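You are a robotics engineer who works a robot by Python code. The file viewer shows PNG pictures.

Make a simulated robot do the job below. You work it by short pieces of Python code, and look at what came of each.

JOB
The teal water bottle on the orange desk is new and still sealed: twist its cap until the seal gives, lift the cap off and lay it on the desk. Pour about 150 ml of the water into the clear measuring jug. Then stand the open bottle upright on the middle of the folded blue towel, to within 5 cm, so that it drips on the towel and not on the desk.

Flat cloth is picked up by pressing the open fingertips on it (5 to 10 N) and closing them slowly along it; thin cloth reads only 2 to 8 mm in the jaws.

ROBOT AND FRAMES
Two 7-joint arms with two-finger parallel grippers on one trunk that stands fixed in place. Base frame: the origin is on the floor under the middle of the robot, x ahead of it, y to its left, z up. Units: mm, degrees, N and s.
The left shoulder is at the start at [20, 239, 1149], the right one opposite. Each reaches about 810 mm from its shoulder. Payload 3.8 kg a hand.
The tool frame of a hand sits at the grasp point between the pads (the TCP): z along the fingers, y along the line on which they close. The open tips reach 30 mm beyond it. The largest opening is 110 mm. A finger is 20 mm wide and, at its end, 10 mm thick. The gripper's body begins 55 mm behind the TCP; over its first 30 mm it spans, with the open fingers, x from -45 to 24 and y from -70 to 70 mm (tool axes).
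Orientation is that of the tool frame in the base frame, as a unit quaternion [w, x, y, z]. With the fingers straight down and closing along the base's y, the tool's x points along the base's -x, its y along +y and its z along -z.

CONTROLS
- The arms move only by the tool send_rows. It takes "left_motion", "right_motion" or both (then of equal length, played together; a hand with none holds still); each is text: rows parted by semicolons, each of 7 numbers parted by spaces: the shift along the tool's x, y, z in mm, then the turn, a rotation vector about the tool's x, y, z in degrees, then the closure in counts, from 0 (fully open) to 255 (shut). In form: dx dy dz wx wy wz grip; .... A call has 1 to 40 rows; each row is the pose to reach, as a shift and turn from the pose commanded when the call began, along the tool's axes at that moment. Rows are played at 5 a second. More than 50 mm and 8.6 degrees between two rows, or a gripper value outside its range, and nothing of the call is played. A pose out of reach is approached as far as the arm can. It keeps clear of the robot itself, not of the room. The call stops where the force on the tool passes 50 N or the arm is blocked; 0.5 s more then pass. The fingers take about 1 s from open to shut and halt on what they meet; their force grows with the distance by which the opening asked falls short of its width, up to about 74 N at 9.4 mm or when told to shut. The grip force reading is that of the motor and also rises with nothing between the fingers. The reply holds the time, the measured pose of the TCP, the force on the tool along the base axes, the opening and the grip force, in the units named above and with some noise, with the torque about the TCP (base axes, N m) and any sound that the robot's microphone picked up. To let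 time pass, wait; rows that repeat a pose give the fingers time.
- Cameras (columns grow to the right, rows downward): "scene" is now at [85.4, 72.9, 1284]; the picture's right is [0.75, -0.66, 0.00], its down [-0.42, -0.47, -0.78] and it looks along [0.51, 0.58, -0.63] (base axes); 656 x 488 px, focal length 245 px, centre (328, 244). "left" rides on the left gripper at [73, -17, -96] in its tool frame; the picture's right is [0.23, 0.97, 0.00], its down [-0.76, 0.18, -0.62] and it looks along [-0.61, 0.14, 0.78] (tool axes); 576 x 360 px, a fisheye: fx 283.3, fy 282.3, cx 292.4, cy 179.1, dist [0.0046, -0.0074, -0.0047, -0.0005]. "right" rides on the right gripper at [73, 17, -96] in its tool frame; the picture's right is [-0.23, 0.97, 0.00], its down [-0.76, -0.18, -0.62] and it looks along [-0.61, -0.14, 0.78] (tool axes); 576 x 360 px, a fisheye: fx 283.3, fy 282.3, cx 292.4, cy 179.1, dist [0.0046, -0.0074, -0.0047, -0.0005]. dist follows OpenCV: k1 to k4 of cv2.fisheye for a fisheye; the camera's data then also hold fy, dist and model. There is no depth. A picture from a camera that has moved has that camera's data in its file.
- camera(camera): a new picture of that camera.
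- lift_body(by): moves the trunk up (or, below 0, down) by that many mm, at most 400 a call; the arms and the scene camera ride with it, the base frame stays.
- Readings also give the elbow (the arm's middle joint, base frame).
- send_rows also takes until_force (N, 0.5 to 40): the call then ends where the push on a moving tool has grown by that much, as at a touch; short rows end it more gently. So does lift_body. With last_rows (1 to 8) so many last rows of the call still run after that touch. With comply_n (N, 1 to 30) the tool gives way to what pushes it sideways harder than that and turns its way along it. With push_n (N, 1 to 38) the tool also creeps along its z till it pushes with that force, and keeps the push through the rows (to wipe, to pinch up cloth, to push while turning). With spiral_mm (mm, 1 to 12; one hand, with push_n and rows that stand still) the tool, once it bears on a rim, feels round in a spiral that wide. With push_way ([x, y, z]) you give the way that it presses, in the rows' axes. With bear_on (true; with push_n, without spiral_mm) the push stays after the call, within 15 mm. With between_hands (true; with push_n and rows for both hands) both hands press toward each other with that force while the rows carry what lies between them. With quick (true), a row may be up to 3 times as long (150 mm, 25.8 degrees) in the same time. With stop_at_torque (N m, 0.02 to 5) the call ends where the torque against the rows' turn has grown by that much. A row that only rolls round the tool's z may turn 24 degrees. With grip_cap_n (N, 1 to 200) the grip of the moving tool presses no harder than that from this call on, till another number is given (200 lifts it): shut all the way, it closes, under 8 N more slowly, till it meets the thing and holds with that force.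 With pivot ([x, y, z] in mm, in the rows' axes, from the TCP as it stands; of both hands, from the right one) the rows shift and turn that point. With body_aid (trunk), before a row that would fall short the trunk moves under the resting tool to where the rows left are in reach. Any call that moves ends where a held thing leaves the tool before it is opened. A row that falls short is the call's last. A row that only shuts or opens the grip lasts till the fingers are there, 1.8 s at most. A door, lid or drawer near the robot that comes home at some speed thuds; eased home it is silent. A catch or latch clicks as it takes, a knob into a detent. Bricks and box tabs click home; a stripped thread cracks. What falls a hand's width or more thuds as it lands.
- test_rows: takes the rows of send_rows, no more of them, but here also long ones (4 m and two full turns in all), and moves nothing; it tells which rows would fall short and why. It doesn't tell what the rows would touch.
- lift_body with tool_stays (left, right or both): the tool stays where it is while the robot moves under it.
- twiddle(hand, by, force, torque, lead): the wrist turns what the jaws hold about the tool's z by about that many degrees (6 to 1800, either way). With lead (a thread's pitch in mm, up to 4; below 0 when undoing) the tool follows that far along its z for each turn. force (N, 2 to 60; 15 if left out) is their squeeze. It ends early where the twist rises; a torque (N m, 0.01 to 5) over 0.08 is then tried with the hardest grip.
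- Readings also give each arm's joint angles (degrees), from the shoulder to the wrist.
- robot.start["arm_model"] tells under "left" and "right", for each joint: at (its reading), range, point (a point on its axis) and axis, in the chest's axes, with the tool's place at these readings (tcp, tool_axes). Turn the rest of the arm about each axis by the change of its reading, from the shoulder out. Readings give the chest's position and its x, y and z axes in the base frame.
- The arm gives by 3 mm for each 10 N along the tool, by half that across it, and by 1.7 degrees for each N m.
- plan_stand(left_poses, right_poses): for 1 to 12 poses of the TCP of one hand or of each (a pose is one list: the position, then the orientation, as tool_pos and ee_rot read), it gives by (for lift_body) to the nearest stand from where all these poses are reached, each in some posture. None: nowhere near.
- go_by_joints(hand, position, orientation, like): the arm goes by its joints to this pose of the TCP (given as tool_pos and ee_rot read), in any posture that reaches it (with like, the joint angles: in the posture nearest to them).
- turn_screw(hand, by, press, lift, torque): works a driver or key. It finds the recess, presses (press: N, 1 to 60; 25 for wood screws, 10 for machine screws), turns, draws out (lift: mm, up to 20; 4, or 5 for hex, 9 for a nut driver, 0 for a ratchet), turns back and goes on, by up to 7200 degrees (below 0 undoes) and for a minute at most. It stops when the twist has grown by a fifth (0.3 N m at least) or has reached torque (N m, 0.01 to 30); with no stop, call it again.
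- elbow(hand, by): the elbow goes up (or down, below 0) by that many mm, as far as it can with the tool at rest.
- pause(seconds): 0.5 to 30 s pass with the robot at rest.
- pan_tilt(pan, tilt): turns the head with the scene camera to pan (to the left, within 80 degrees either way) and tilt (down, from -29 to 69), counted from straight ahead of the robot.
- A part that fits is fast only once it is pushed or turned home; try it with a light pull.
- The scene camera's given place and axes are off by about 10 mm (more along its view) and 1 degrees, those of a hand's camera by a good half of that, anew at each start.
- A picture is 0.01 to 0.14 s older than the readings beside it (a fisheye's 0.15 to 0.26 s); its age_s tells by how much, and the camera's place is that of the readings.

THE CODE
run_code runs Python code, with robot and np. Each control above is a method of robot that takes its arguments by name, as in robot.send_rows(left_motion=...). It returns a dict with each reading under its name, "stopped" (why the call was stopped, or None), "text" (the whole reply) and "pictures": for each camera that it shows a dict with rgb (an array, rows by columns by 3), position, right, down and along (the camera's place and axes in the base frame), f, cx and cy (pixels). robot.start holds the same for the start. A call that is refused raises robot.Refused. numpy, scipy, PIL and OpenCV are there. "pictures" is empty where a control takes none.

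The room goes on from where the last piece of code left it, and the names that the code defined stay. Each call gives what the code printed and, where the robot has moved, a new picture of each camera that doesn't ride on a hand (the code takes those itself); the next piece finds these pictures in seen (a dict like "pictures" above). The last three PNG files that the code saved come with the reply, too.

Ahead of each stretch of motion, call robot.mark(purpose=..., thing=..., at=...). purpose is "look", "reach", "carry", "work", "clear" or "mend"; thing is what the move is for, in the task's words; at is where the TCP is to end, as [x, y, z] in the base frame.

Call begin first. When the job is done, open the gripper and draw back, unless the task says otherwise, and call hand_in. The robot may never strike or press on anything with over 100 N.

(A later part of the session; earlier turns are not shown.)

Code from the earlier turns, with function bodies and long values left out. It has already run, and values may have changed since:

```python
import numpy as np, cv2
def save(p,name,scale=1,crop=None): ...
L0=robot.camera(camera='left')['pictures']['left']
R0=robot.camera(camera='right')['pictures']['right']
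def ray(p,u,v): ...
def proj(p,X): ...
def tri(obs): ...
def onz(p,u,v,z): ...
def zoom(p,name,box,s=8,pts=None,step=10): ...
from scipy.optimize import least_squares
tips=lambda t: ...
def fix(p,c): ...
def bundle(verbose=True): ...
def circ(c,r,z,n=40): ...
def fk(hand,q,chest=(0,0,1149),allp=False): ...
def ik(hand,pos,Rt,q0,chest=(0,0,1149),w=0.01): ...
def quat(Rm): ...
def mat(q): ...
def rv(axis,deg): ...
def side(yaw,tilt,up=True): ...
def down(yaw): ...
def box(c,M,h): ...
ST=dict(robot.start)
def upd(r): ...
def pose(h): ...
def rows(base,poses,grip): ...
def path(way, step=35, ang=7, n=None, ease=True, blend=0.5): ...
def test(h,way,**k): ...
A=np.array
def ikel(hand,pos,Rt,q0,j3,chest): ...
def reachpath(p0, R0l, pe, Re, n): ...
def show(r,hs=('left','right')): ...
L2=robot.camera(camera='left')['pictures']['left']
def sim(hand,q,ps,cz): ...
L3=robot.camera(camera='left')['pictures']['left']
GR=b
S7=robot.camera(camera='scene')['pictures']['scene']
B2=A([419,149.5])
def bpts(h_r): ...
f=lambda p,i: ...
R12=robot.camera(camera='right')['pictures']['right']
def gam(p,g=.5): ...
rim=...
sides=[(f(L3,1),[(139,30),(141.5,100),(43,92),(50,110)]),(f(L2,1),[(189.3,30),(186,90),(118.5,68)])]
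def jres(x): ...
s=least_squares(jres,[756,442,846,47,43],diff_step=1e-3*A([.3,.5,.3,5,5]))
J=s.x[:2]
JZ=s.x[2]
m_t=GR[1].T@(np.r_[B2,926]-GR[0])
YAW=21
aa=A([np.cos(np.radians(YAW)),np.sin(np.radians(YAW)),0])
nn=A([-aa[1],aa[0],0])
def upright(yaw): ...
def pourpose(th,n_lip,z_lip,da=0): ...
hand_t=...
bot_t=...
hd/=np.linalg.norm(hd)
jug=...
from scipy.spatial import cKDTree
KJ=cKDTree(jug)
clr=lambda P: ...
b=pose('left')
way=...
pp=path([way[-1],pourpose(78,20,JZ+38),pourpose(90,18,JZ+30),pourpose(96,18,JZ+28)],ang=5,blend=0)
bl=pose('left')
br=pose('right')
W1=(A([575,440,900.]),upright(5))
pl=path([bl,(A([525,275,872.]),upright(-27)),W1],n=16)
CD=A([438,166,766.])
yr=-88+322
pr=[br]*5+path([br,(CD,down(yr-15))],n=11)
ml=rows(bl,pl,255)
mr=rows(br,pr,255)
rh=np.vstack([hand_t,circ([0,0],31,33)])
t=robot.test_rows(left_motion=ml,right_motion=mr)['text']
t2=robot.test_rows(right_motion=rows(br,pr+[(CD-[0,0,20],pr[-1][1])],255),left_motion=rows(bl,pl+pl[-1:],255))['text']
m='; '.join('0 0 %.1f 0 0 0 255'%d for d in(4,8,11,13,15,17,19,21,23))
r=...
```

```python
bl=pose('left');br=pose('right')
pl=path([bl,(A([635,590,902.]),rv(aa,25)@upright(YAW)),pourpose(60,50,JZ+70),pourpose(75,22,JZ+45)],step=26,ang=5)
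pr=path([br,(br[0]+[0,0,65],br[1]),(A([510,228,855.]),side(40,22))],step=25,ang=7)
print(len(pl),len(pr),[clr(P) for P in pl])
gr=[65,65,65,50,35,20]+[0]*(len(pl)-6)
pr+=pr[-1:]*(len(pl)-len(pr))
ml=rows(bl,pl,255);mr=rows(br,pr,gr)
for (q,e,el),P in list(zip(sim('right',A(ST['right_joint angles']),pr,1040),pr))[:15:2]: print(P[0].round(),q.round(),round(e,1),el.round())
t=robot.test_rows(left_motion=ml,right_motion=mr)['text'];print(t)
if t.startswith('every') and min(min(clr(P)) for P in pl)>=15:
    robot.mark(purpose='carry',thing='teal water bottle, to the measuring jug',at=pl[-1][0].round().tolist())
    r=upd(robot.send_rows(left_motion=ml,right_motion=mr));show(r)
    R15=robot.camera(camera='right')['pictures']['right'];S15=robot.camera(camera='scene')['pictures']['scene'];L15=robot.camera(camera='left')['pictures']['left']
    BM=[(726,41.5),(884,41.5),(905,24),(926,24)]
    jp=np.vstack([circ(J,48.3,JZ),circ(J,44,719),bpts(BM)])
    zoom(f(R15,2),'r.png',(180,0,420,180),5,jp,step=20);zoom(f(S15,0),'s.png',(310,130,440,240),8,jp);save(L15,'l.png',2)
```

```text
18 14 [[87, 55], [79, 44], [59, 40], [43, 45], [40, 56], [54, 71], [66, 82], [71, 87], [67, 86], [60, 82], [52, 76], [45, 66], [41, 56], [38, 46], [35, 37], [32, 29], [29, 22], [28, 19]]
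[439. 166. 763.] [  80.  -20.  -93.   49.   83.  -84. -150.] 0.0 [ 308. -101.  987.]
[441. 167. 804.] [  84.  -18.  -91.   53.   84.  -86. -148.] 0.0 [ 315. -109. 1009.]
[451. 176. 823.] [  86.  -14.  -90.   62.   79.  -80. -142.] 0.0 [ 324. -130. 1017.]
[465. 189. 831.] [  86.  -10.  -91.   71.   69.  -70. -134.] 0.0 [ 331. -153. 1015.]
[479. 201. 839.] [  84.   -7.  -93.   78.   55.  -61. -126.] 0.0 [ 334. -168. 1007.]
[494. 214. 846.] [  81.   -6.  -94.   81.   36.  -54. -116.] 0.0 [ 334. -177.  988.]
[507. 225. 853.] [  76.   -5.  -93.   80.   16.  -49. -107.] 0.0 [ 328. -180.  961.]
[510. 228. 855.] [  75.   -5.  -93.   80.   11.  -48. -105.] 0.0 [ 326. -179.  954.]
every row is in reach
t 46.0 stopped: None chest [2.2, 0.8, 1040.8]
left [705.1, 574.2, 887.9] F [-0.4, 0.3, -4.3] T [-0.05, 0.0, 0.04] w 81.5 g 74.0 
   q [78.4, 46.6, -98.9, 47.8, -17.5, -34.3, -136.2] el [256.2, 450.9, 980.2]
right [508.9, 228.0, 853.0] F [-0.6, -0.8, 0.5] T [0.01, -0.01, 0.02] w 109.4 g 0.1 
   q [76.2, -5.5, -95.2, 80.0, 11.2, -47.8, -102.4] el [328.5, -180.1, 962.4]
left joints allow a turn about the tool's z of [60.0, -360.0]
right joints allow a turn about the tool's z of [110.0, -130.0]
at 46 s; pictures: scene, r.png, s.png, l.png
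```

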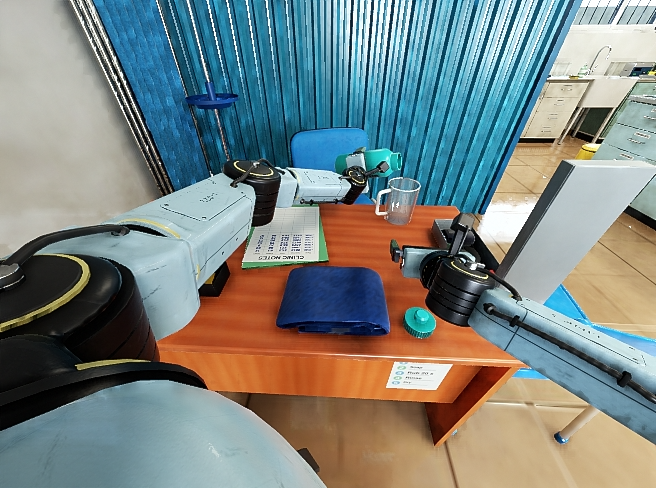

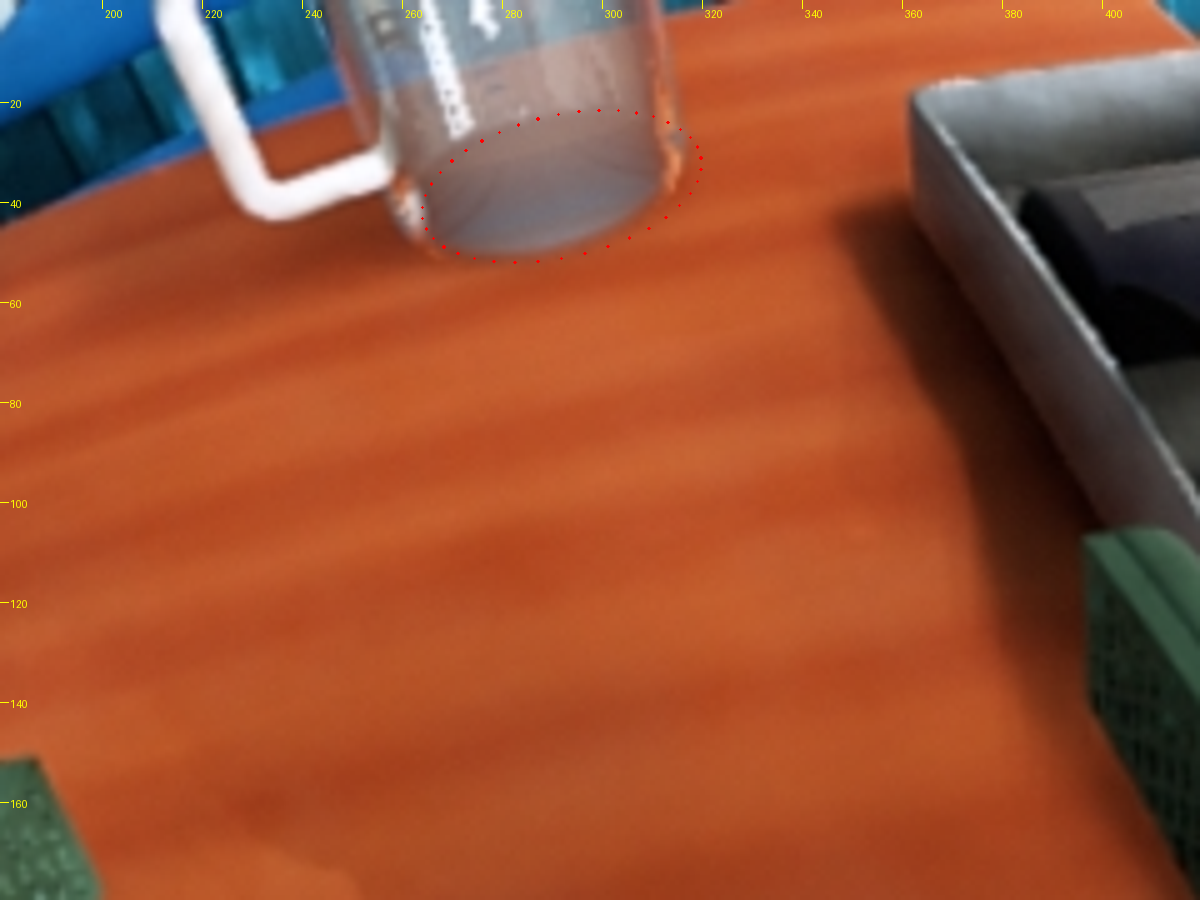

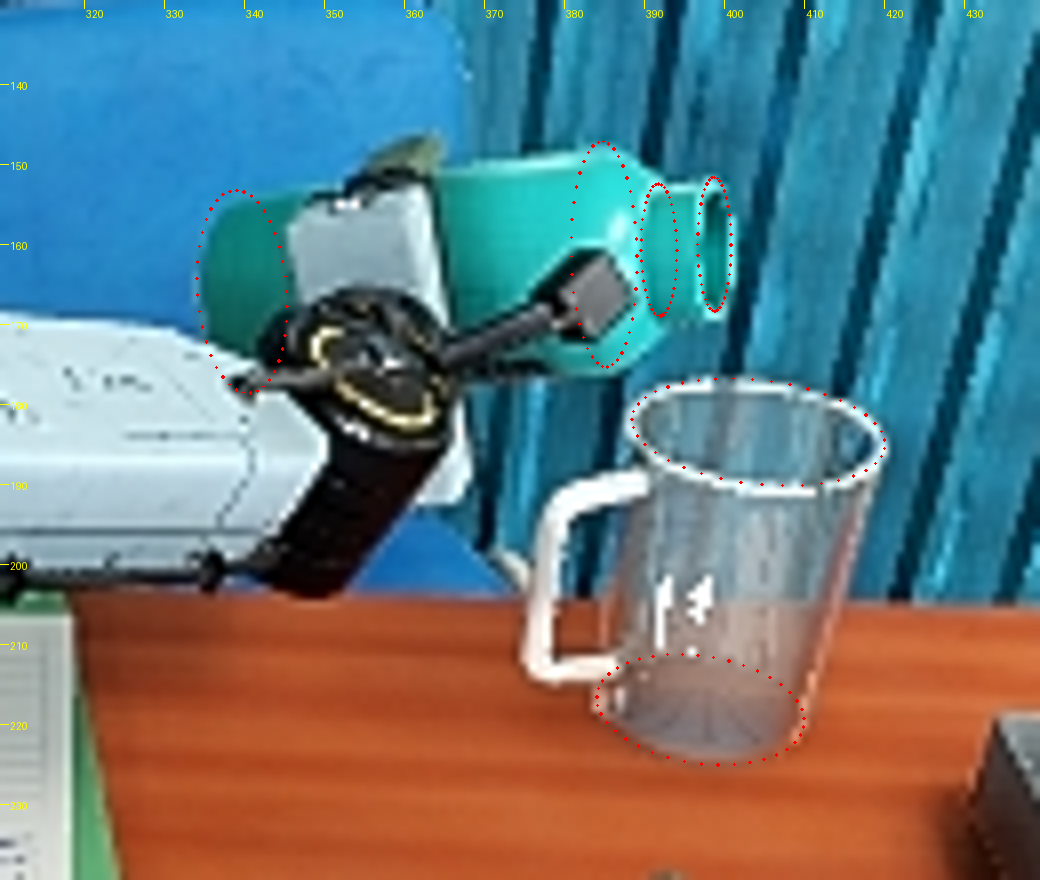

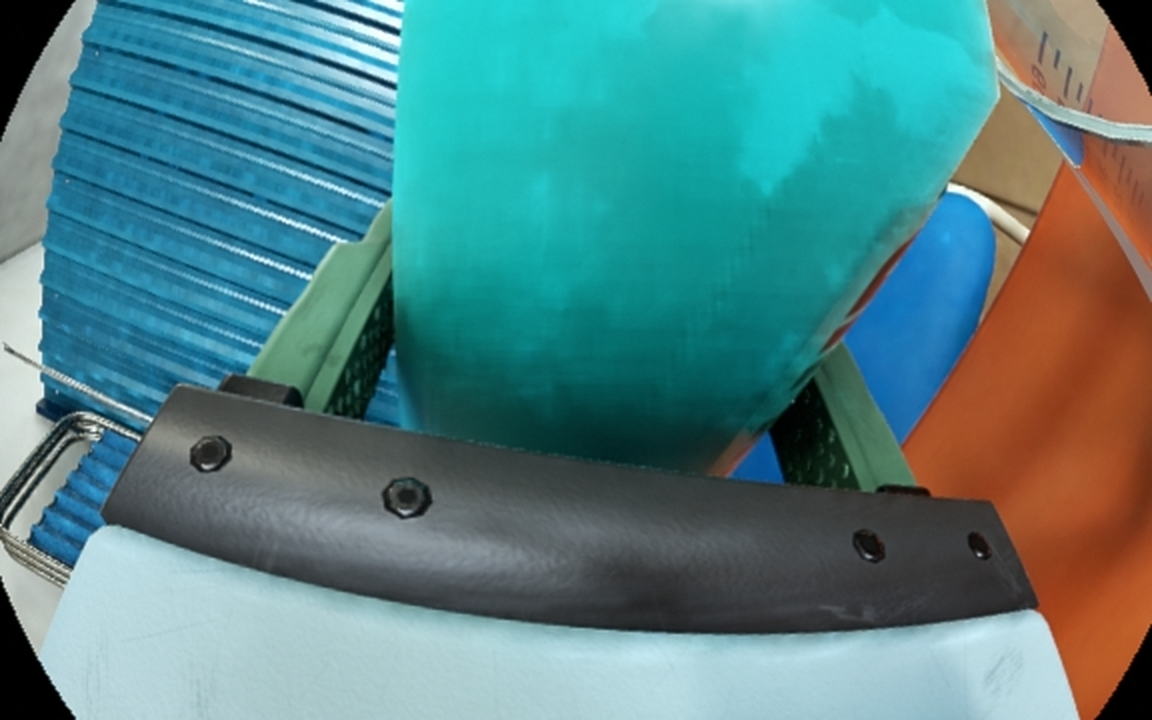

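```python
def avg(cam,n=4):
    ps=[robot.camera(camera=cam)['pictures'][cam] for i in range(n)];q=dict(ps[-1]);q['rgb']=np.mean([p['rgb'] for p in ps],0).round().astype(np.uint8);return q
robot.mark(purpose='work',thing='pour the water into the measuring jug',at=pourpose(88,18,JZ+32)[0].round().tolist())
r=upd(robot.pause(seconds=1.5));show(r,['left'])
def tilt():
    u=pose('left')[1]@GR[1].T@[0,0,1];q=fk('left',ST['left_joint angles'])[1]@GR[1].T@[0,0,1]
    return round(float(np.degrees(np.arccos(u[2]))),2),round(float(np.degrees(np.arccos(q[2]))),2)
print(tilt())
RE=avg('right');SE=avg('scene');LE=avg('left')
zoom(f(LE,1),'l.png',(476,0,576,150),8,circ(J,48.3,JZ,120));zoom(f(RE,2),'r.png',(235,0,335,60),12)
```

```text
t 47.9 stopped: None chest [2.2, 0.8, 1040.8]
left [705.3, 574.5, 887.4] F [-0.3, 0.7, -3.6] T [-0.07, -0.02, 0.03] w 81.5 g 73.3 
   q [78.3, 46.5, -98.8, 47.6, -17.6, -34.1, -136.0] el [256.2, 450.9, 980.2]
left_mean force [0.07, -0.04, -4.08]
right_mean force [0.0, 0.02, 0.01]
(74.88, 74.85)
at 48 s; pictures: scene, l.png, r.png
```

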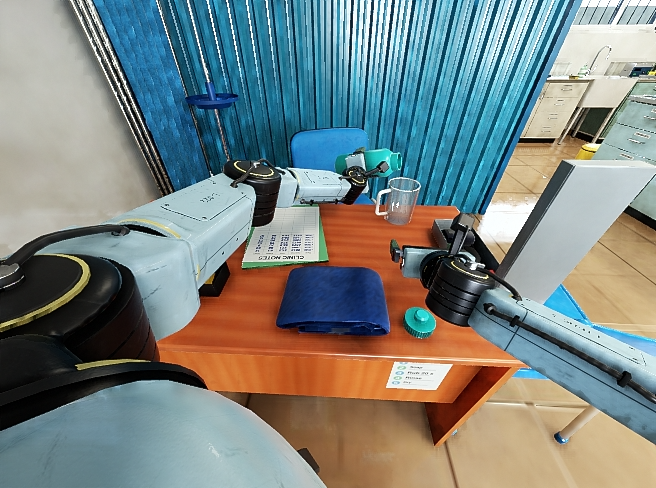

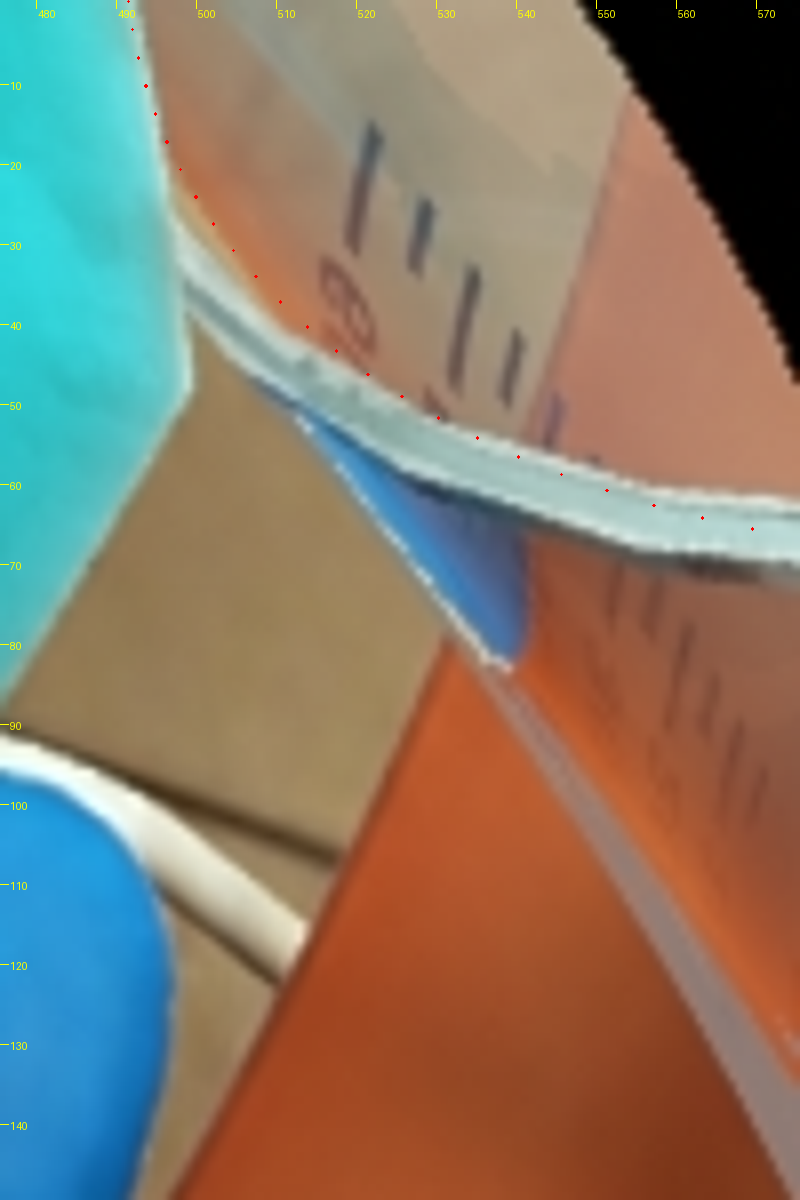

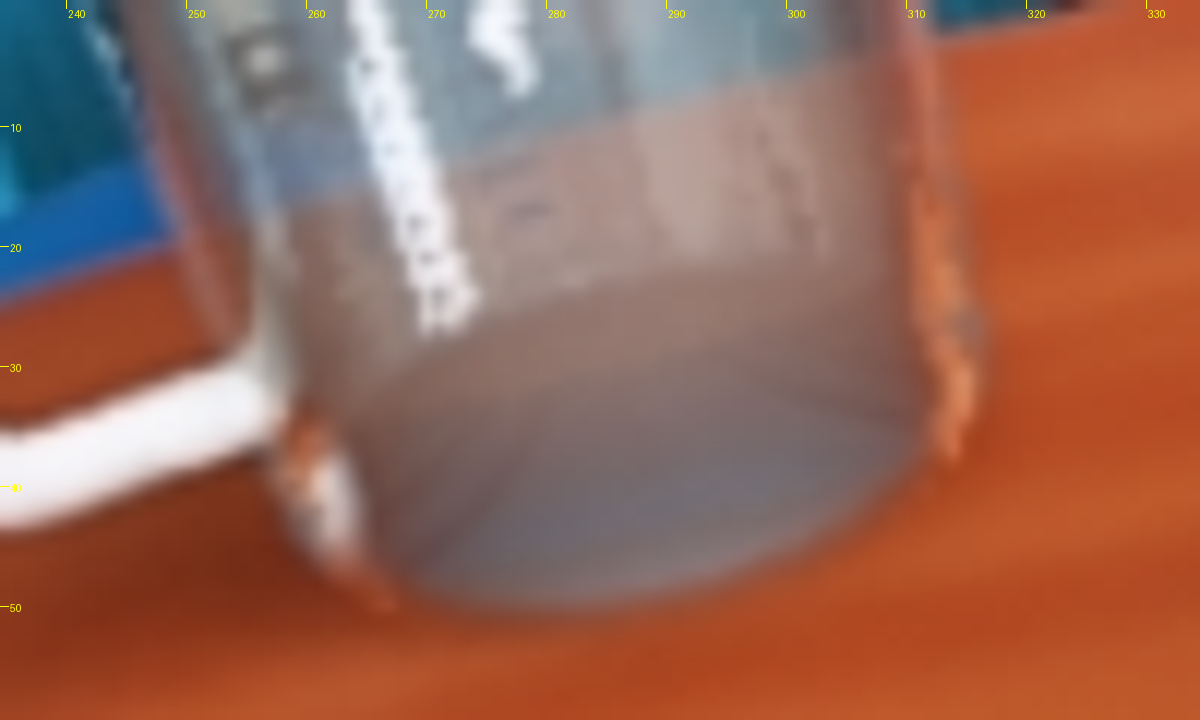

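```python
W0=4.08;TH=75.
def PP(th): return pourpose(th,np.interp(th,[60,75,82],[50,22,17]),JZ+np.interp(th,[60,75,82,90],[70,45,37,31]))
LOG=[]
def tilt_to(th,rate=1.,wait=1.5):
    global TH
    n=max(1,int(np.ceil(abs(th-TH)/rate)))
    r=upd(robot.send_rows(left_motion=rows(PP(TH),[PP(t) for t in np.linspace(TH,th,n+1)[1:]],255)));TH=th
    print('moved',r['time_s'],r['stopped'],tilt(),r['left_contact_force'],[k for k in r if k not in robot.start and 'allow' not in k])
    if wait: return weigh(wait)
def weigh(s):
    r=upd(robot.pause(seconds=s));w=-r['left_mean force'][2];ml=(W0-w)/9.81*1000;LOG.append((r['time_s'],TH,tilt()[1],w))
    print('  t',r['time_s'],tilt(),r['left_mean force'],r['right_mean force'],'poured %.0f'%ml,[k for k in r if k not in robot.start and 'mean' not in k]);return ml
def look():
    global RN,SN,LN
    RN=avg('right',3);SN=avg('scene',3);LN=avg('left',3)
    zoom(LN,'l.png',(476,0,576,150),6);zoom(RN,'r.png',(235,0,335,60),10);zoom(SN,'s.png',(350,140,440,240),8)
tilt_to(80.5);look()
```

```text
moved 49.5 None (80.52, 80.62) [-0.4, 0.9, -4.5] []
  t 51.0 (80.39, 80.57) [-0.12, -0.16, -4.07] [0.08, -0.01, 0.16] poured 1 []
at 51 s; pictures: scene, l.png, r.png, s.png
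```

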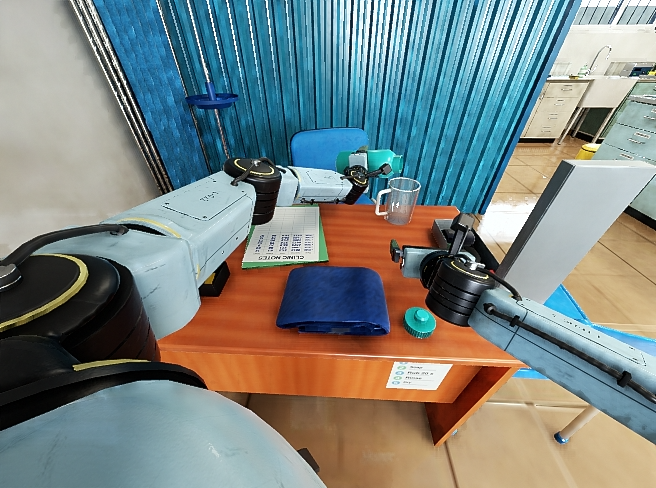

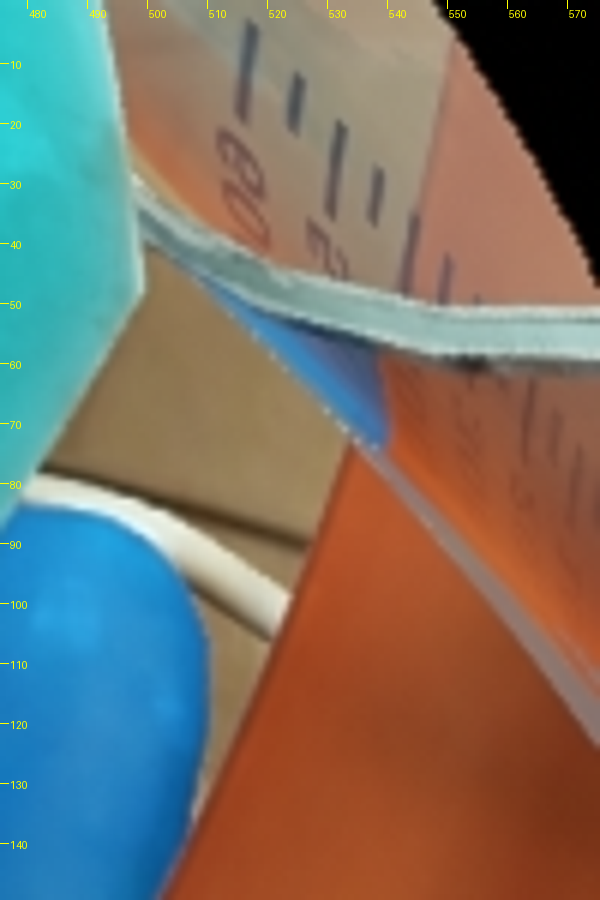

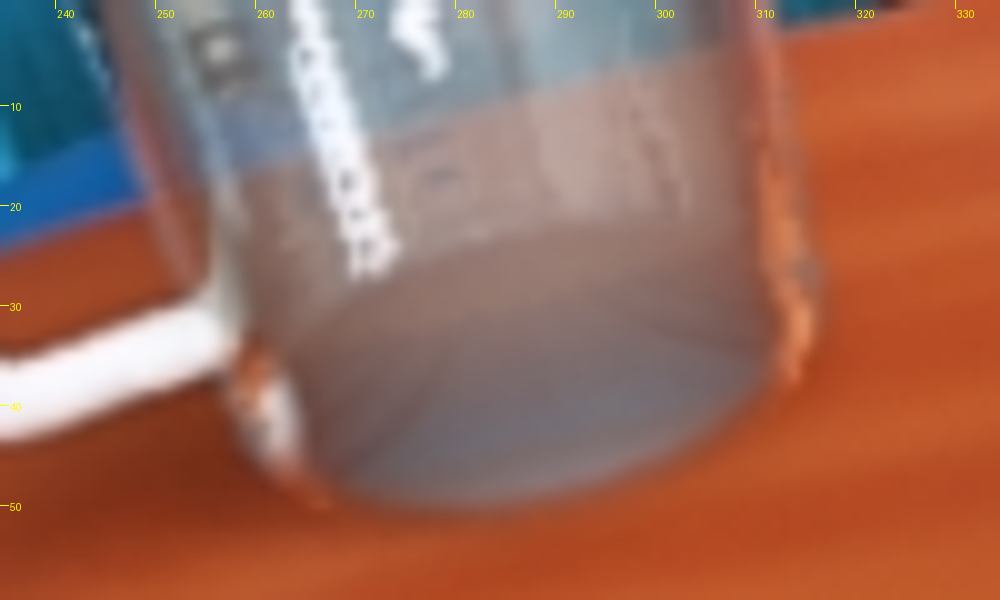

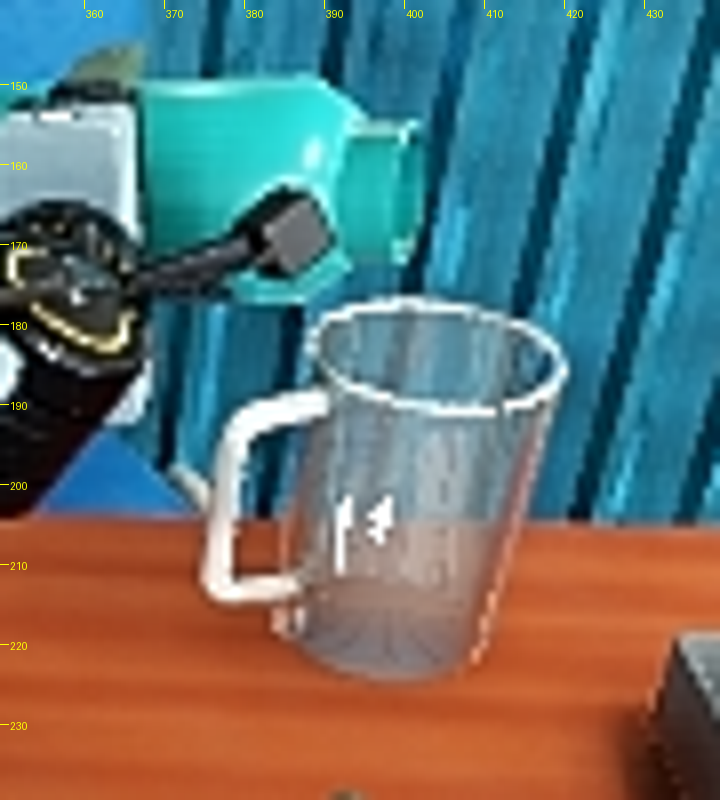

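```python
tilt_to(84.5);look()
```

```text
moved 53.0 None (84.46, 84.38) [-0.5, -0.2, -3.5] []
  t 54.5 (84.46, 84.47) [0.15, -0.25, -4.03] [-0.07, -0.07, -0.08] poured 5 []
at 55 s; pictures: scene, l.png, r.png, s.png
```

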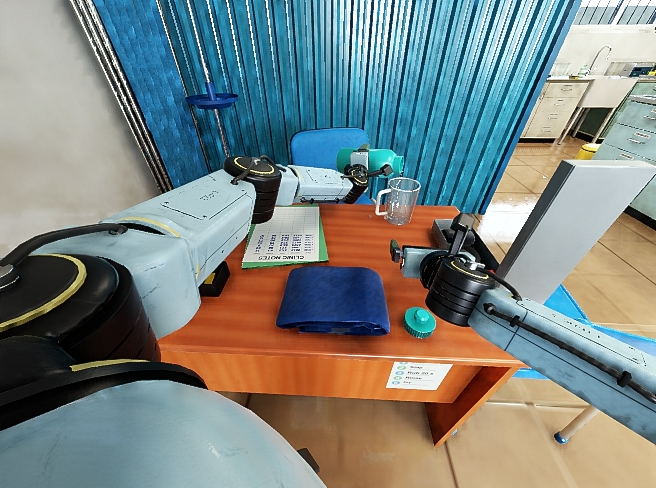

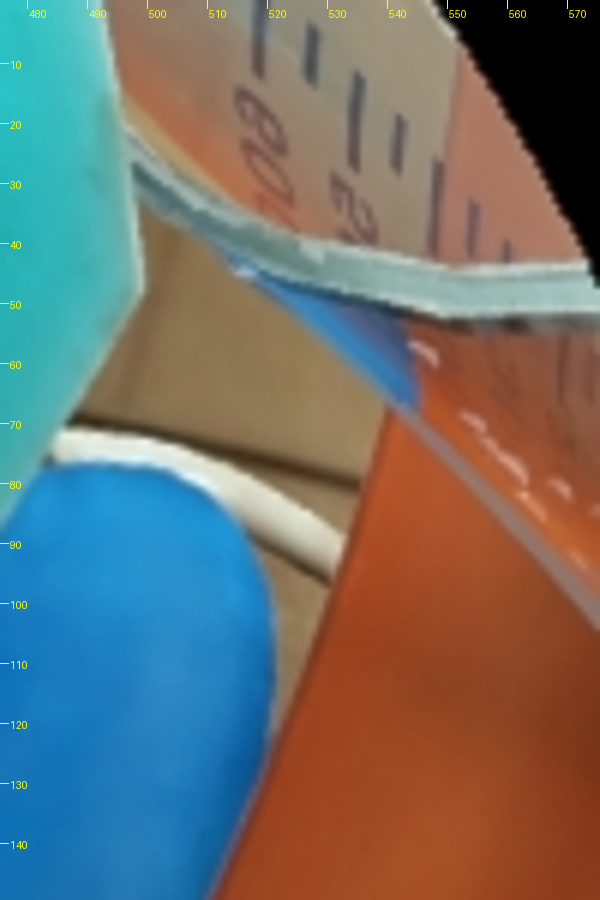

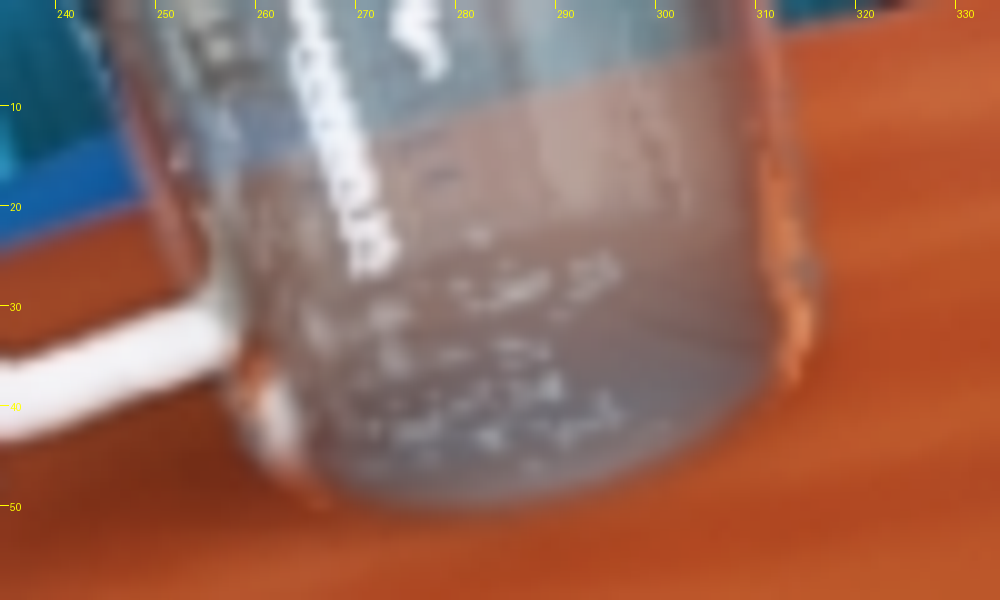

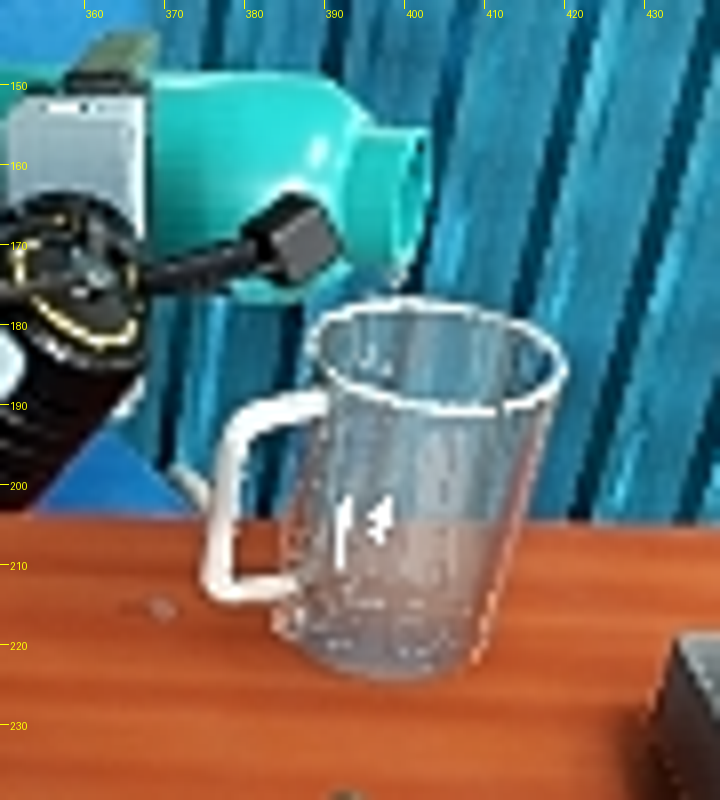

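```python
base=PP(TH)
def PP(th): return pourpose(th,-11,JZ+np.interp(th,[60,70,78,84,88,92],[62,48,39,33,30,28]))
ps=[pourpose(85,5,JZ+34),pourpose(86,-7,JZ+32),PP(87),PP(88)]
r=upd(robot.send_rows(left_motion=rows(base,ps,255)));TH=88.;print(r['time_s'],r['stopped'],tilt(),r['left_contact_force'])
SS=[]
for i in range(3):
    ml=weigh(1.0)
    if ml>125: tilt_to(80,rate=3,wait=0);break
    if i==0: SS.append(robot.camera(camera='scene')['pictures']['scene'])
RN=robot.camera(camera='right')['pictures']['right'];SN=robot.camera(camera='scene')['pictures']['scene']
if SS: zoom(SS[0],'s0.png',(350,140,440,240),7)
zoom(RN,'r.png',(195,0,335,60),8);zoom(SN,'s.png',(350,140,440,240),7)
```

```text
59.7 None (87.96, 88.09) [0.2, 0.4, -3.9]
  t 60.8 (87.83, 87.9) [-0.08, -0.27, -3.54] [-0.05, -0.2, -0.05] poured 55 []
  t 61.9 (87.83, 87.9) [0.08, 0.08, -3.59] [0.18, -0.17, -0.13] poured 50 []
  t 63.0 (87.83, 87.9) [-0.06, -0.11, -3.64] [-0.05, -0.06, -0.17] poured 45 []
at 63 s; pictures: scene, s0.png, r.png, s.png
```

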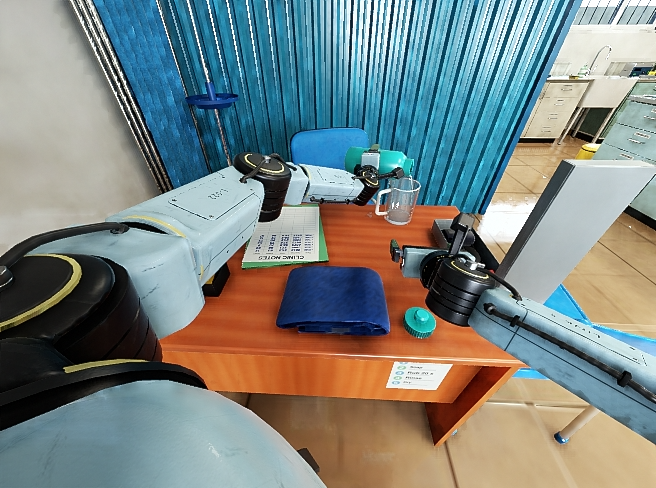

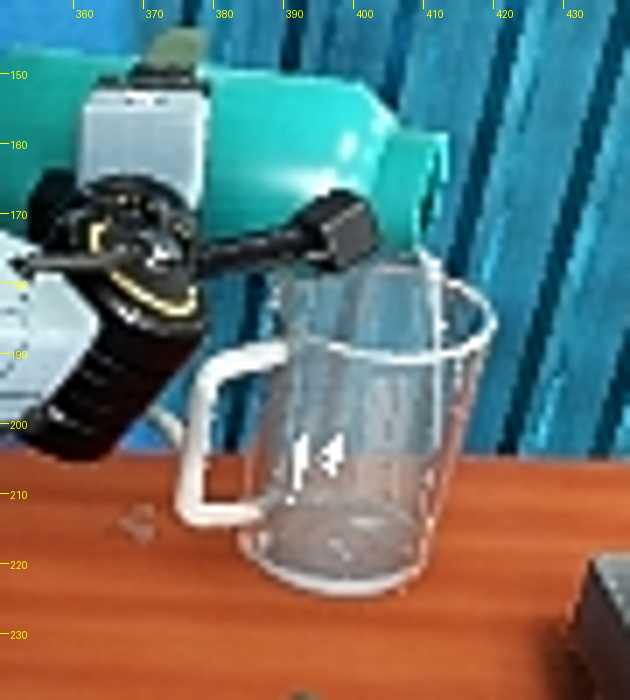

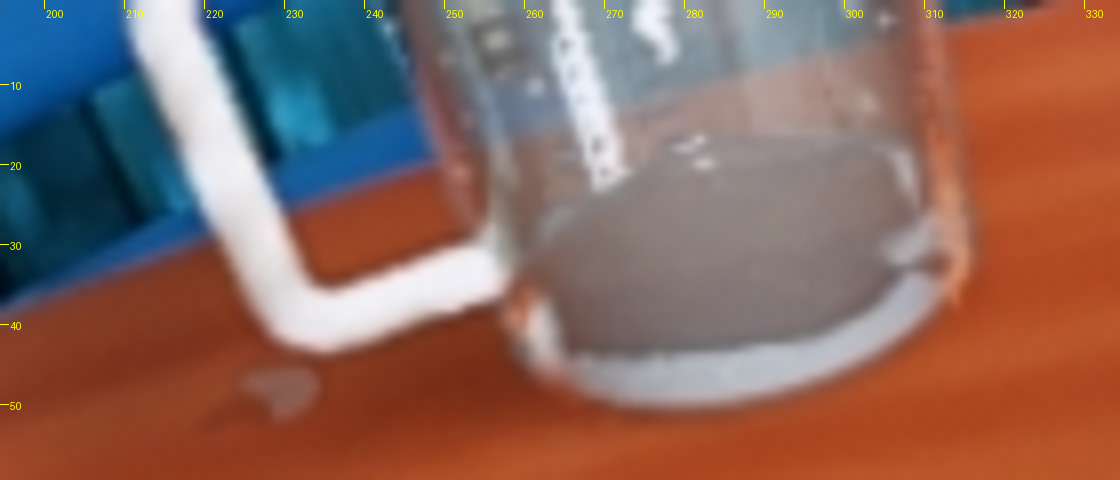

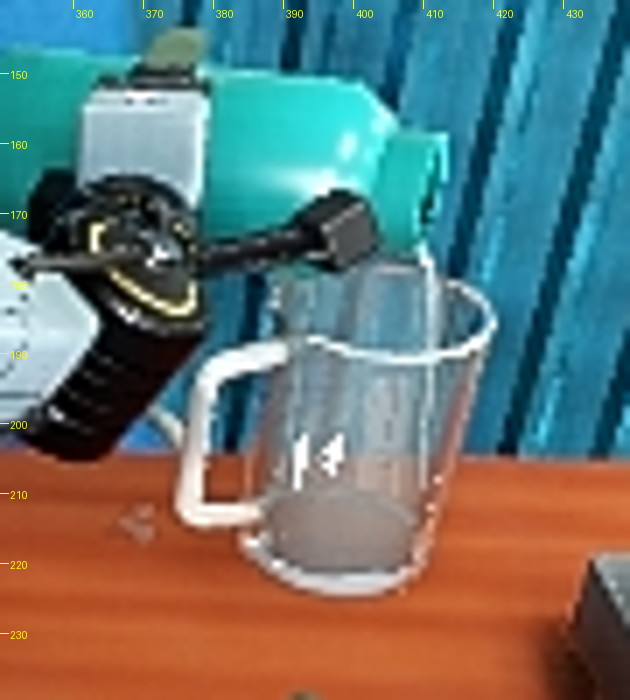

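```python
Rf=f(RE,2);HS=np.arange(0,50,2.);VS=[]
for h in HS:
    c=proj(Rf,circ(J,42+h*.033,721.5+h,120));c=c[c[:,1]>c[:,1].mean()];c=c[abs(c[:,0]-284.5)<12];c=c[np.argsort(c[:,0])];VS.append(np.interp(284.5,c[:,0],c[:,1]))
VS=A(VS)-VS[0]
def level(p):
    pr_=p['rgb'][:58,278:285,2].astype(float).mean(1);g=np.diff(pr_)
    def pk(g,a,b):
        i=a+np.argmax(g[a:b]);w=np.clip(g[i-1:i+2],0,None);return (w@np.arange(i-1,i+2))/w.sum()+.5
    top=pk(g,25,47);bot=pk(-g,47,54);h=np.interp(bot-top,-VS,HS)
    return round(np.pi*(42+h*.017)**2*h/1000),round(top,1),round(bot,1),round(h,1)
def lv():
    global RN
    RN=robot.camera(camera='right')['pictures']['right'];x=level(RN);print('  level',x);return x[0]
v=lv();done=False
if v<125:
    tilt_to(90.5,rate=1,wait=0);v=lv();t0=ST['time_s']
    for i in range(14):
        ml=weigh(0.5);v2=lv();rate=(v2-v)/(ST['time_s']-t0);v=v2;t0=ST['time_s']
        if v+0.6*max(rate,0)>=148 or ml>190: break
        if rate<7 and v<140 and TH<93: tilt_to(TH+1,wait=0)
tilt_to(78,rate=4.5,wait=0)
lv();weigh(2.5);lv()
SN=robot.camera(camera='scene')['pictures']['scene']
zoom(RN,'r.png',(195,0,335,60),8);zoom(SN,'s.png',(350,140,440,240),7);zoom(avg('left',2),'l.png',(456,0,576,180),5)
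```

```text
level (73, np.float64(43.2), np.float64(50.3), np.float64(13.0))
moved 67.6 None (90.54, 90.64) [0.2, -0.7, -3.3] []
  level (80, np.float64(42.4), np.float64(50.3), np.float64(14.3))
  t 68.2 (90.6, 90.56) [-0.18, -0.15, -3.22] [0.33, 0.12, 0.01] poured 88 []
  level (92, np.float64(41.2), np.float64(50.3), np.float64(16.5))
  t 68.9 (90.54, 90.56) [-0.16, -0.27, -2.49] [0.28, 0.11, -0.07] poured 162 []
  level (98, np.float64(40.7), np.float64(50.3), np.float64(17.4))
  t 69.5 (90.54, 90.56) [0.16, 0.09, -3.26] [-0.05, -0.23, -0.09] poured 84 []
  level (117, np.float64(38.8), np.float64(50.3), np.float64(20.7))
  t 70.2 (90.54, 90.56) [0.12, 0.07, -2.71] [-0.11, 0.09, 0.24] poured 140 []
  level (120, np.float64(38.5), np.float64(50.3), np.float64(21.2))
moved 70.8 None (91.26, 91.31) [-1.1, -0.1, -3.7] []
  t 71.4 (91.26, 91.36) [-0.44, 0.49, -2.76] [0.31, -0.04, 0.15] poured 135 []
  level (122, np.float64(38.3), np.float64(50.3), np.float64(21.6))
moved 72.6 None (92.55, 92.45) [-0.4, 0.1, -2.7] []
  t 73.2 (92.49, 92.45) [0.3, 0.06, -2.68] [0.13, 0.36, -0.15] poured 143 []
  level (139, np.float64(36.6), np.float64(50.3), np.float64(24.6))
  t 73.8 (92.49, 92.45) [-0.14, -0.33, -2.17] [-0.12, 0.29, 0.18] poured 195 []
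  level (157, np.float64(34.8), np.float64(50.3), np.float64(27.6))
moved 75.1 None (77.97, 78.01) [-0.3, -0.4, -2.3] []
  level (160, np.float64(34.4), np.float64(50.3), np.float64(28.2))
  t 77.8 (78.14, 78.08) [0.04, 0.13, -2.35] [-0.08, 0.01, 0.06] poured 176 []
  level (160, np.float64(34.4), np.float64(50.3), np.float64(28.2))
at 78 s; pictures: scene, r.png, s.png, l.png
```

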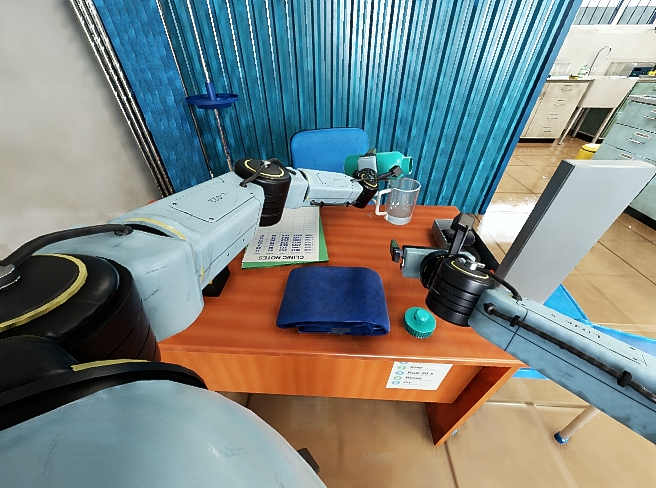

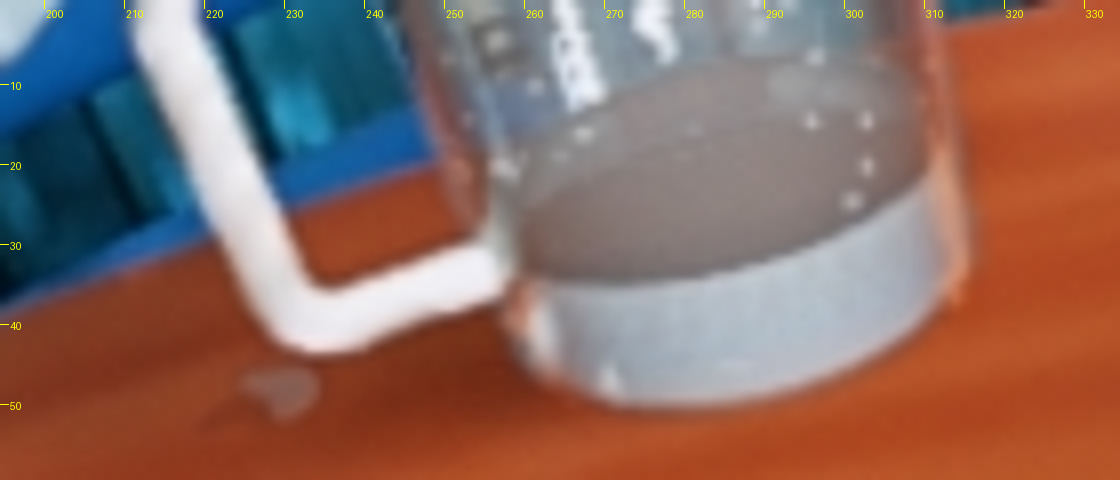

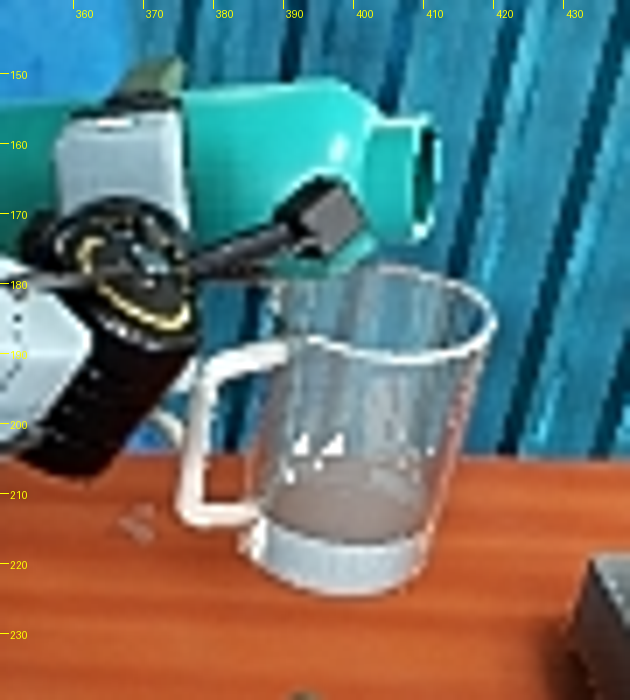

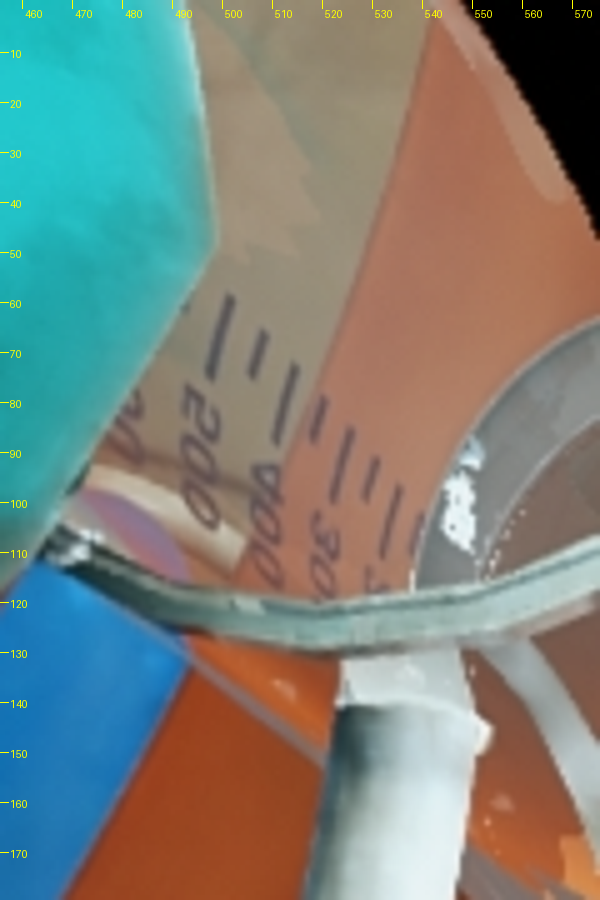

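```python
SN=f(avg('scene',3),0)
print(onz(SN,340,334.5,719),[onz(SN,340,323.5,z) for z in(740,750,760)])
TC=A([344,330.])
zoom(SN,'s.png',(260,250,450,350),6,np.vstack([circ(TC,41.5,750),[[209,360,742],[323,464,742],[475,307,742],[370,193,742]]]))
bl=PP(TH);br=pose('right')
TA=np.r_[TC+[-1.5,2.3],866.]
way=[bl,pourpose(58,48,JZ+72),(A([630,585,905.]),rv(aa,18)@upright(YAW-3)),(A([520,470,905.]),upright(-8)),(TA+[8,6,25],upright(-42)),(TA,upright(-45))]
pl=path(way,step=28,ang=5.5)
out=path([(TA,upright(-45)),(TA-[0,0,26],upright(-45)),(TA+[-32,32,0],upright(-45)),(TA+[-70,70,120],upright(-48))],step=30,blend=0)
pr=path([br,(A([385,100,960.]),side(40,35))],n=12);pr+=pr[-1:]*(len(pl)-12)
for P,(q,e,el) in zip(pl+out,sim('left',A(ST['left_joint angles']),pl+out,1040)): print(P[0].round(),clr(P),q.round(),round(e,1),el.round(),(P[0]-190*P[1][:,2]).round())
print(sim('right',A(ST['right_joint angles']),pr[:12],1040)[-1])
print(len(pl),robot.test_rows(left_motion=rows(bl,pl+out,255),right_motion=rows(br,pr+pr[-1:]*len(out),0))['text'])
```

```text
[300.2 260.7 719. ] [array([308.4, 269.8, 740. ]), array([303.6, 265.3, 750. ]), array([298.8, 260.9, 760. ])]
[714. 548. 887.] [3, 10] [  79.   44. -101.   48.  -15.  -37. -138.] 0.0 [267. 442. 988.] [551. 452. 895.]
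[710. 560. 885.] [10, 16] [  79.   45.  -99.   48.  -15.  -36. -134.] 0.0 [262. 447. 987.] [546. 464. 896.]
[705. 573. 883.] [19, 25] [  78.   47.  -98.   48.  -16.  -33. -129.] 0.0 [256. 453. 985.] [541. 478. 897.]
[700. 586. 881.] [30, 37] [  77.   48.  -96.   47.  -16.  -31. -125.] 0.0 [251. 459. 983.] [535. 492. 897.]
[692. 590. 882.] [36, 49] [  77.   50.  -94.   50.  -15.  -30. -122.] 0.0 [241. 469. 985.] [527. 499. 901.]
[683. 590. 885.] [40, 60] [  77.   54.  -93.   55.  -13.  -30. -120.] 0.0 [229. 481. 988.] [516. 501. 908.]
[674. 589. 889.] [47, 71] [  76.   56.  -92.   60.  -10.  -31. -118.] 0.0 [217. 491. 991.] [506. 504. 914.]
[665. 588. 892.] [57, 78] [  76.   59.  -90.   63.   -9.  -30. -115.] 0.0 [206. 500. 994.] [495. 506. 920.]
[655. 587. 896.] [64, 82] [  76.   62.  -89.   67.   -7.  -30. -112.] 0.0 [194. 508. 996.] [485. 509. 926.]
[646. 586. 899.] [69, 85] [  75.   64.  -88.   70.   -5.  -30. -109.] 0.0 [183. 515. 997.] [474. 512. 931.]
[637. 586. 902.] [71, 87] [  74.   66.  -86.   73.   -4.  -29. -106.] 0.0 [172. 522. 999.] [464. 515. 936.]
[625. 579. 905.] [68, 84] [  73.   69.  -85.   77.   -3.  -28. -103.] 0.0 [ 157.  530. 1002.] [449. 516. 940.]
[606. 560. 905.] [58, 75] [  72.   73.  -84.   84.   -4.  -26. -100.] 0.0 [ 135.  539. 1005.] [426. 512. 941.]
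[587. 540. 905.] [63, 71] [ 70.  77. -83.  90.  -5. -23. -96.] 0.0 [ 115.  547. 1009.] [404. 509. 942.]
[568. 521. 905.] [84, 74] [ 68.  81. -82.  96.  -9. -20. -90.] 0.0 [  96.  552. 1013.] [383. 505. 942.]
[550. 501. 905.] [107, 84] [ 64.  84. -80. 100. -16. -16. -81.] 0.1 [  79.  556. 1018.] [363. 502. 941.]
[531. 481. 905.] [128, 99] [ 61.  87. -78. 104. -27. -14. -67.] 0.1 [  64.  559. 1023.] [344. 498. 939.]
[510. 462. 904.] [137, 120] [ 60.  90. -78. 108. -44. -12. -50.] 0.2 [  50.  561. 1030.] [326. 495. 937.]
[488. 446. 902.] [150, 144] [ 61.  93. -81. 112. -63. -11. -32.] 0.3 [  35.  562. 1037.] [307. 492. 935.]
[467. 429. 901.] [166, 169] [ 61.  95. -83. 115. -83. -11. -14.] 0.3 [  21.  562. 1043.] [289. 489. 933.]
[445. 412. 899.] [185, 195] [  57.   98.  -81.  118. -100.  -13.    2.] 0.2 [  10.  562. 1052.] [273. 485. 931.]
[423. 395. 897.] [206, 221] [  53.  100.  -79.  121. -112.  -16.   12.] 0.1 [   1.  561. 1061.] [257. 481. 930.]
[401. 378. 895.] [229, 247] [  49.  102.  -78.  124. -121.  -19.   19.] 0.1 [  -6.  560. 1071.] [242. 477. 928.]
[379. 361. 893.] [253, 274] [  45.  104.  -77.  127. -127.  -22.   23.] 0.0 [ -12.  558. 1081.] [228. 471. 926.]
[358. 344. 891.] [278, 301] [  43.  106.  -77.  129. -132.  -25.   25.] 0.0 [ -16.  557. 1089.] [216. 466. 924.]
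[346. 335. 878.] [291, 315] [  41.  105.  -78.  129. -135.  -28.   25.] 0.0 [ -12.  558. 1087.] [211. 464. 910.]
[342. 332. 866.] [295, 320] [  40.  104.  -79.  128. -137.  -30.   24.] 0.0 [  -7.  559. 1082.] [210. 465. 899.]
[342. 332. 854.] [295, 320] [  39.  102.  -80.  126. -136.  -30.   22.] 0.0 [  -2.  560. 1074.] [210. 465. 886.]
[336. 338. 845.] [297, 323] [  39.  102.  -82.  125. -136.  -32.   21.] 0.0 [  -2.  560. 1075.] [204. 471. 878.]
[320. 355. 859.] [307, 333] [  38.  108.  -82.  126. -138.  -37.   24.] 0.0 [ -19.  555. 1097.] [187. 488. 891.]
[307. 368. 878.] [317, 341] [  36.  112.  -80.  127. -141.  -40.   28.] 0.0 [ -33.  548. 1120.] [175. 501. 910.]
[299. 376. 903.] [325, 346] [  36.  117.  -78.  128. -143.  -43.   33.] 0.0 [ -45.  539. 1142.] [169. 511. 936.]
[291. 384. 928.] [335, 352] [  35.  122.  -75.  128. -144.  -46.   37.] 0.0 [ -57.  528. 1164.] [162. 520. 961.]
[283. 392. 953.] [347, 359] [  34.  126.  -73.  128. -145.  -50.   41.] 0.0 [ -68.  515. 1184.] [156. 529. 986.]
[276. 399. 975.] [359, 366] [  34.  130.  -72.  128. -145.  -53.   45.] 0.0 [ -76.  504. 1199.] [ 150.  537. 1007.]
[272. 402. 986.] [366, 370] [  34.  132.  -71.  127. -146.  -55.   47.] 0.0 [ -81.  497. 1207.] [ 147.  541. 1019.]
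(array([  92.  ,   14.23,  -86.03,  124.06,   41.38,  -75.28, -103.96]), np.float64(0.00225488265494537), array([ 339.51, -289.49, 1053.21]))
27 every row is in reach
at 78 s; pictures: scene, s.png
```

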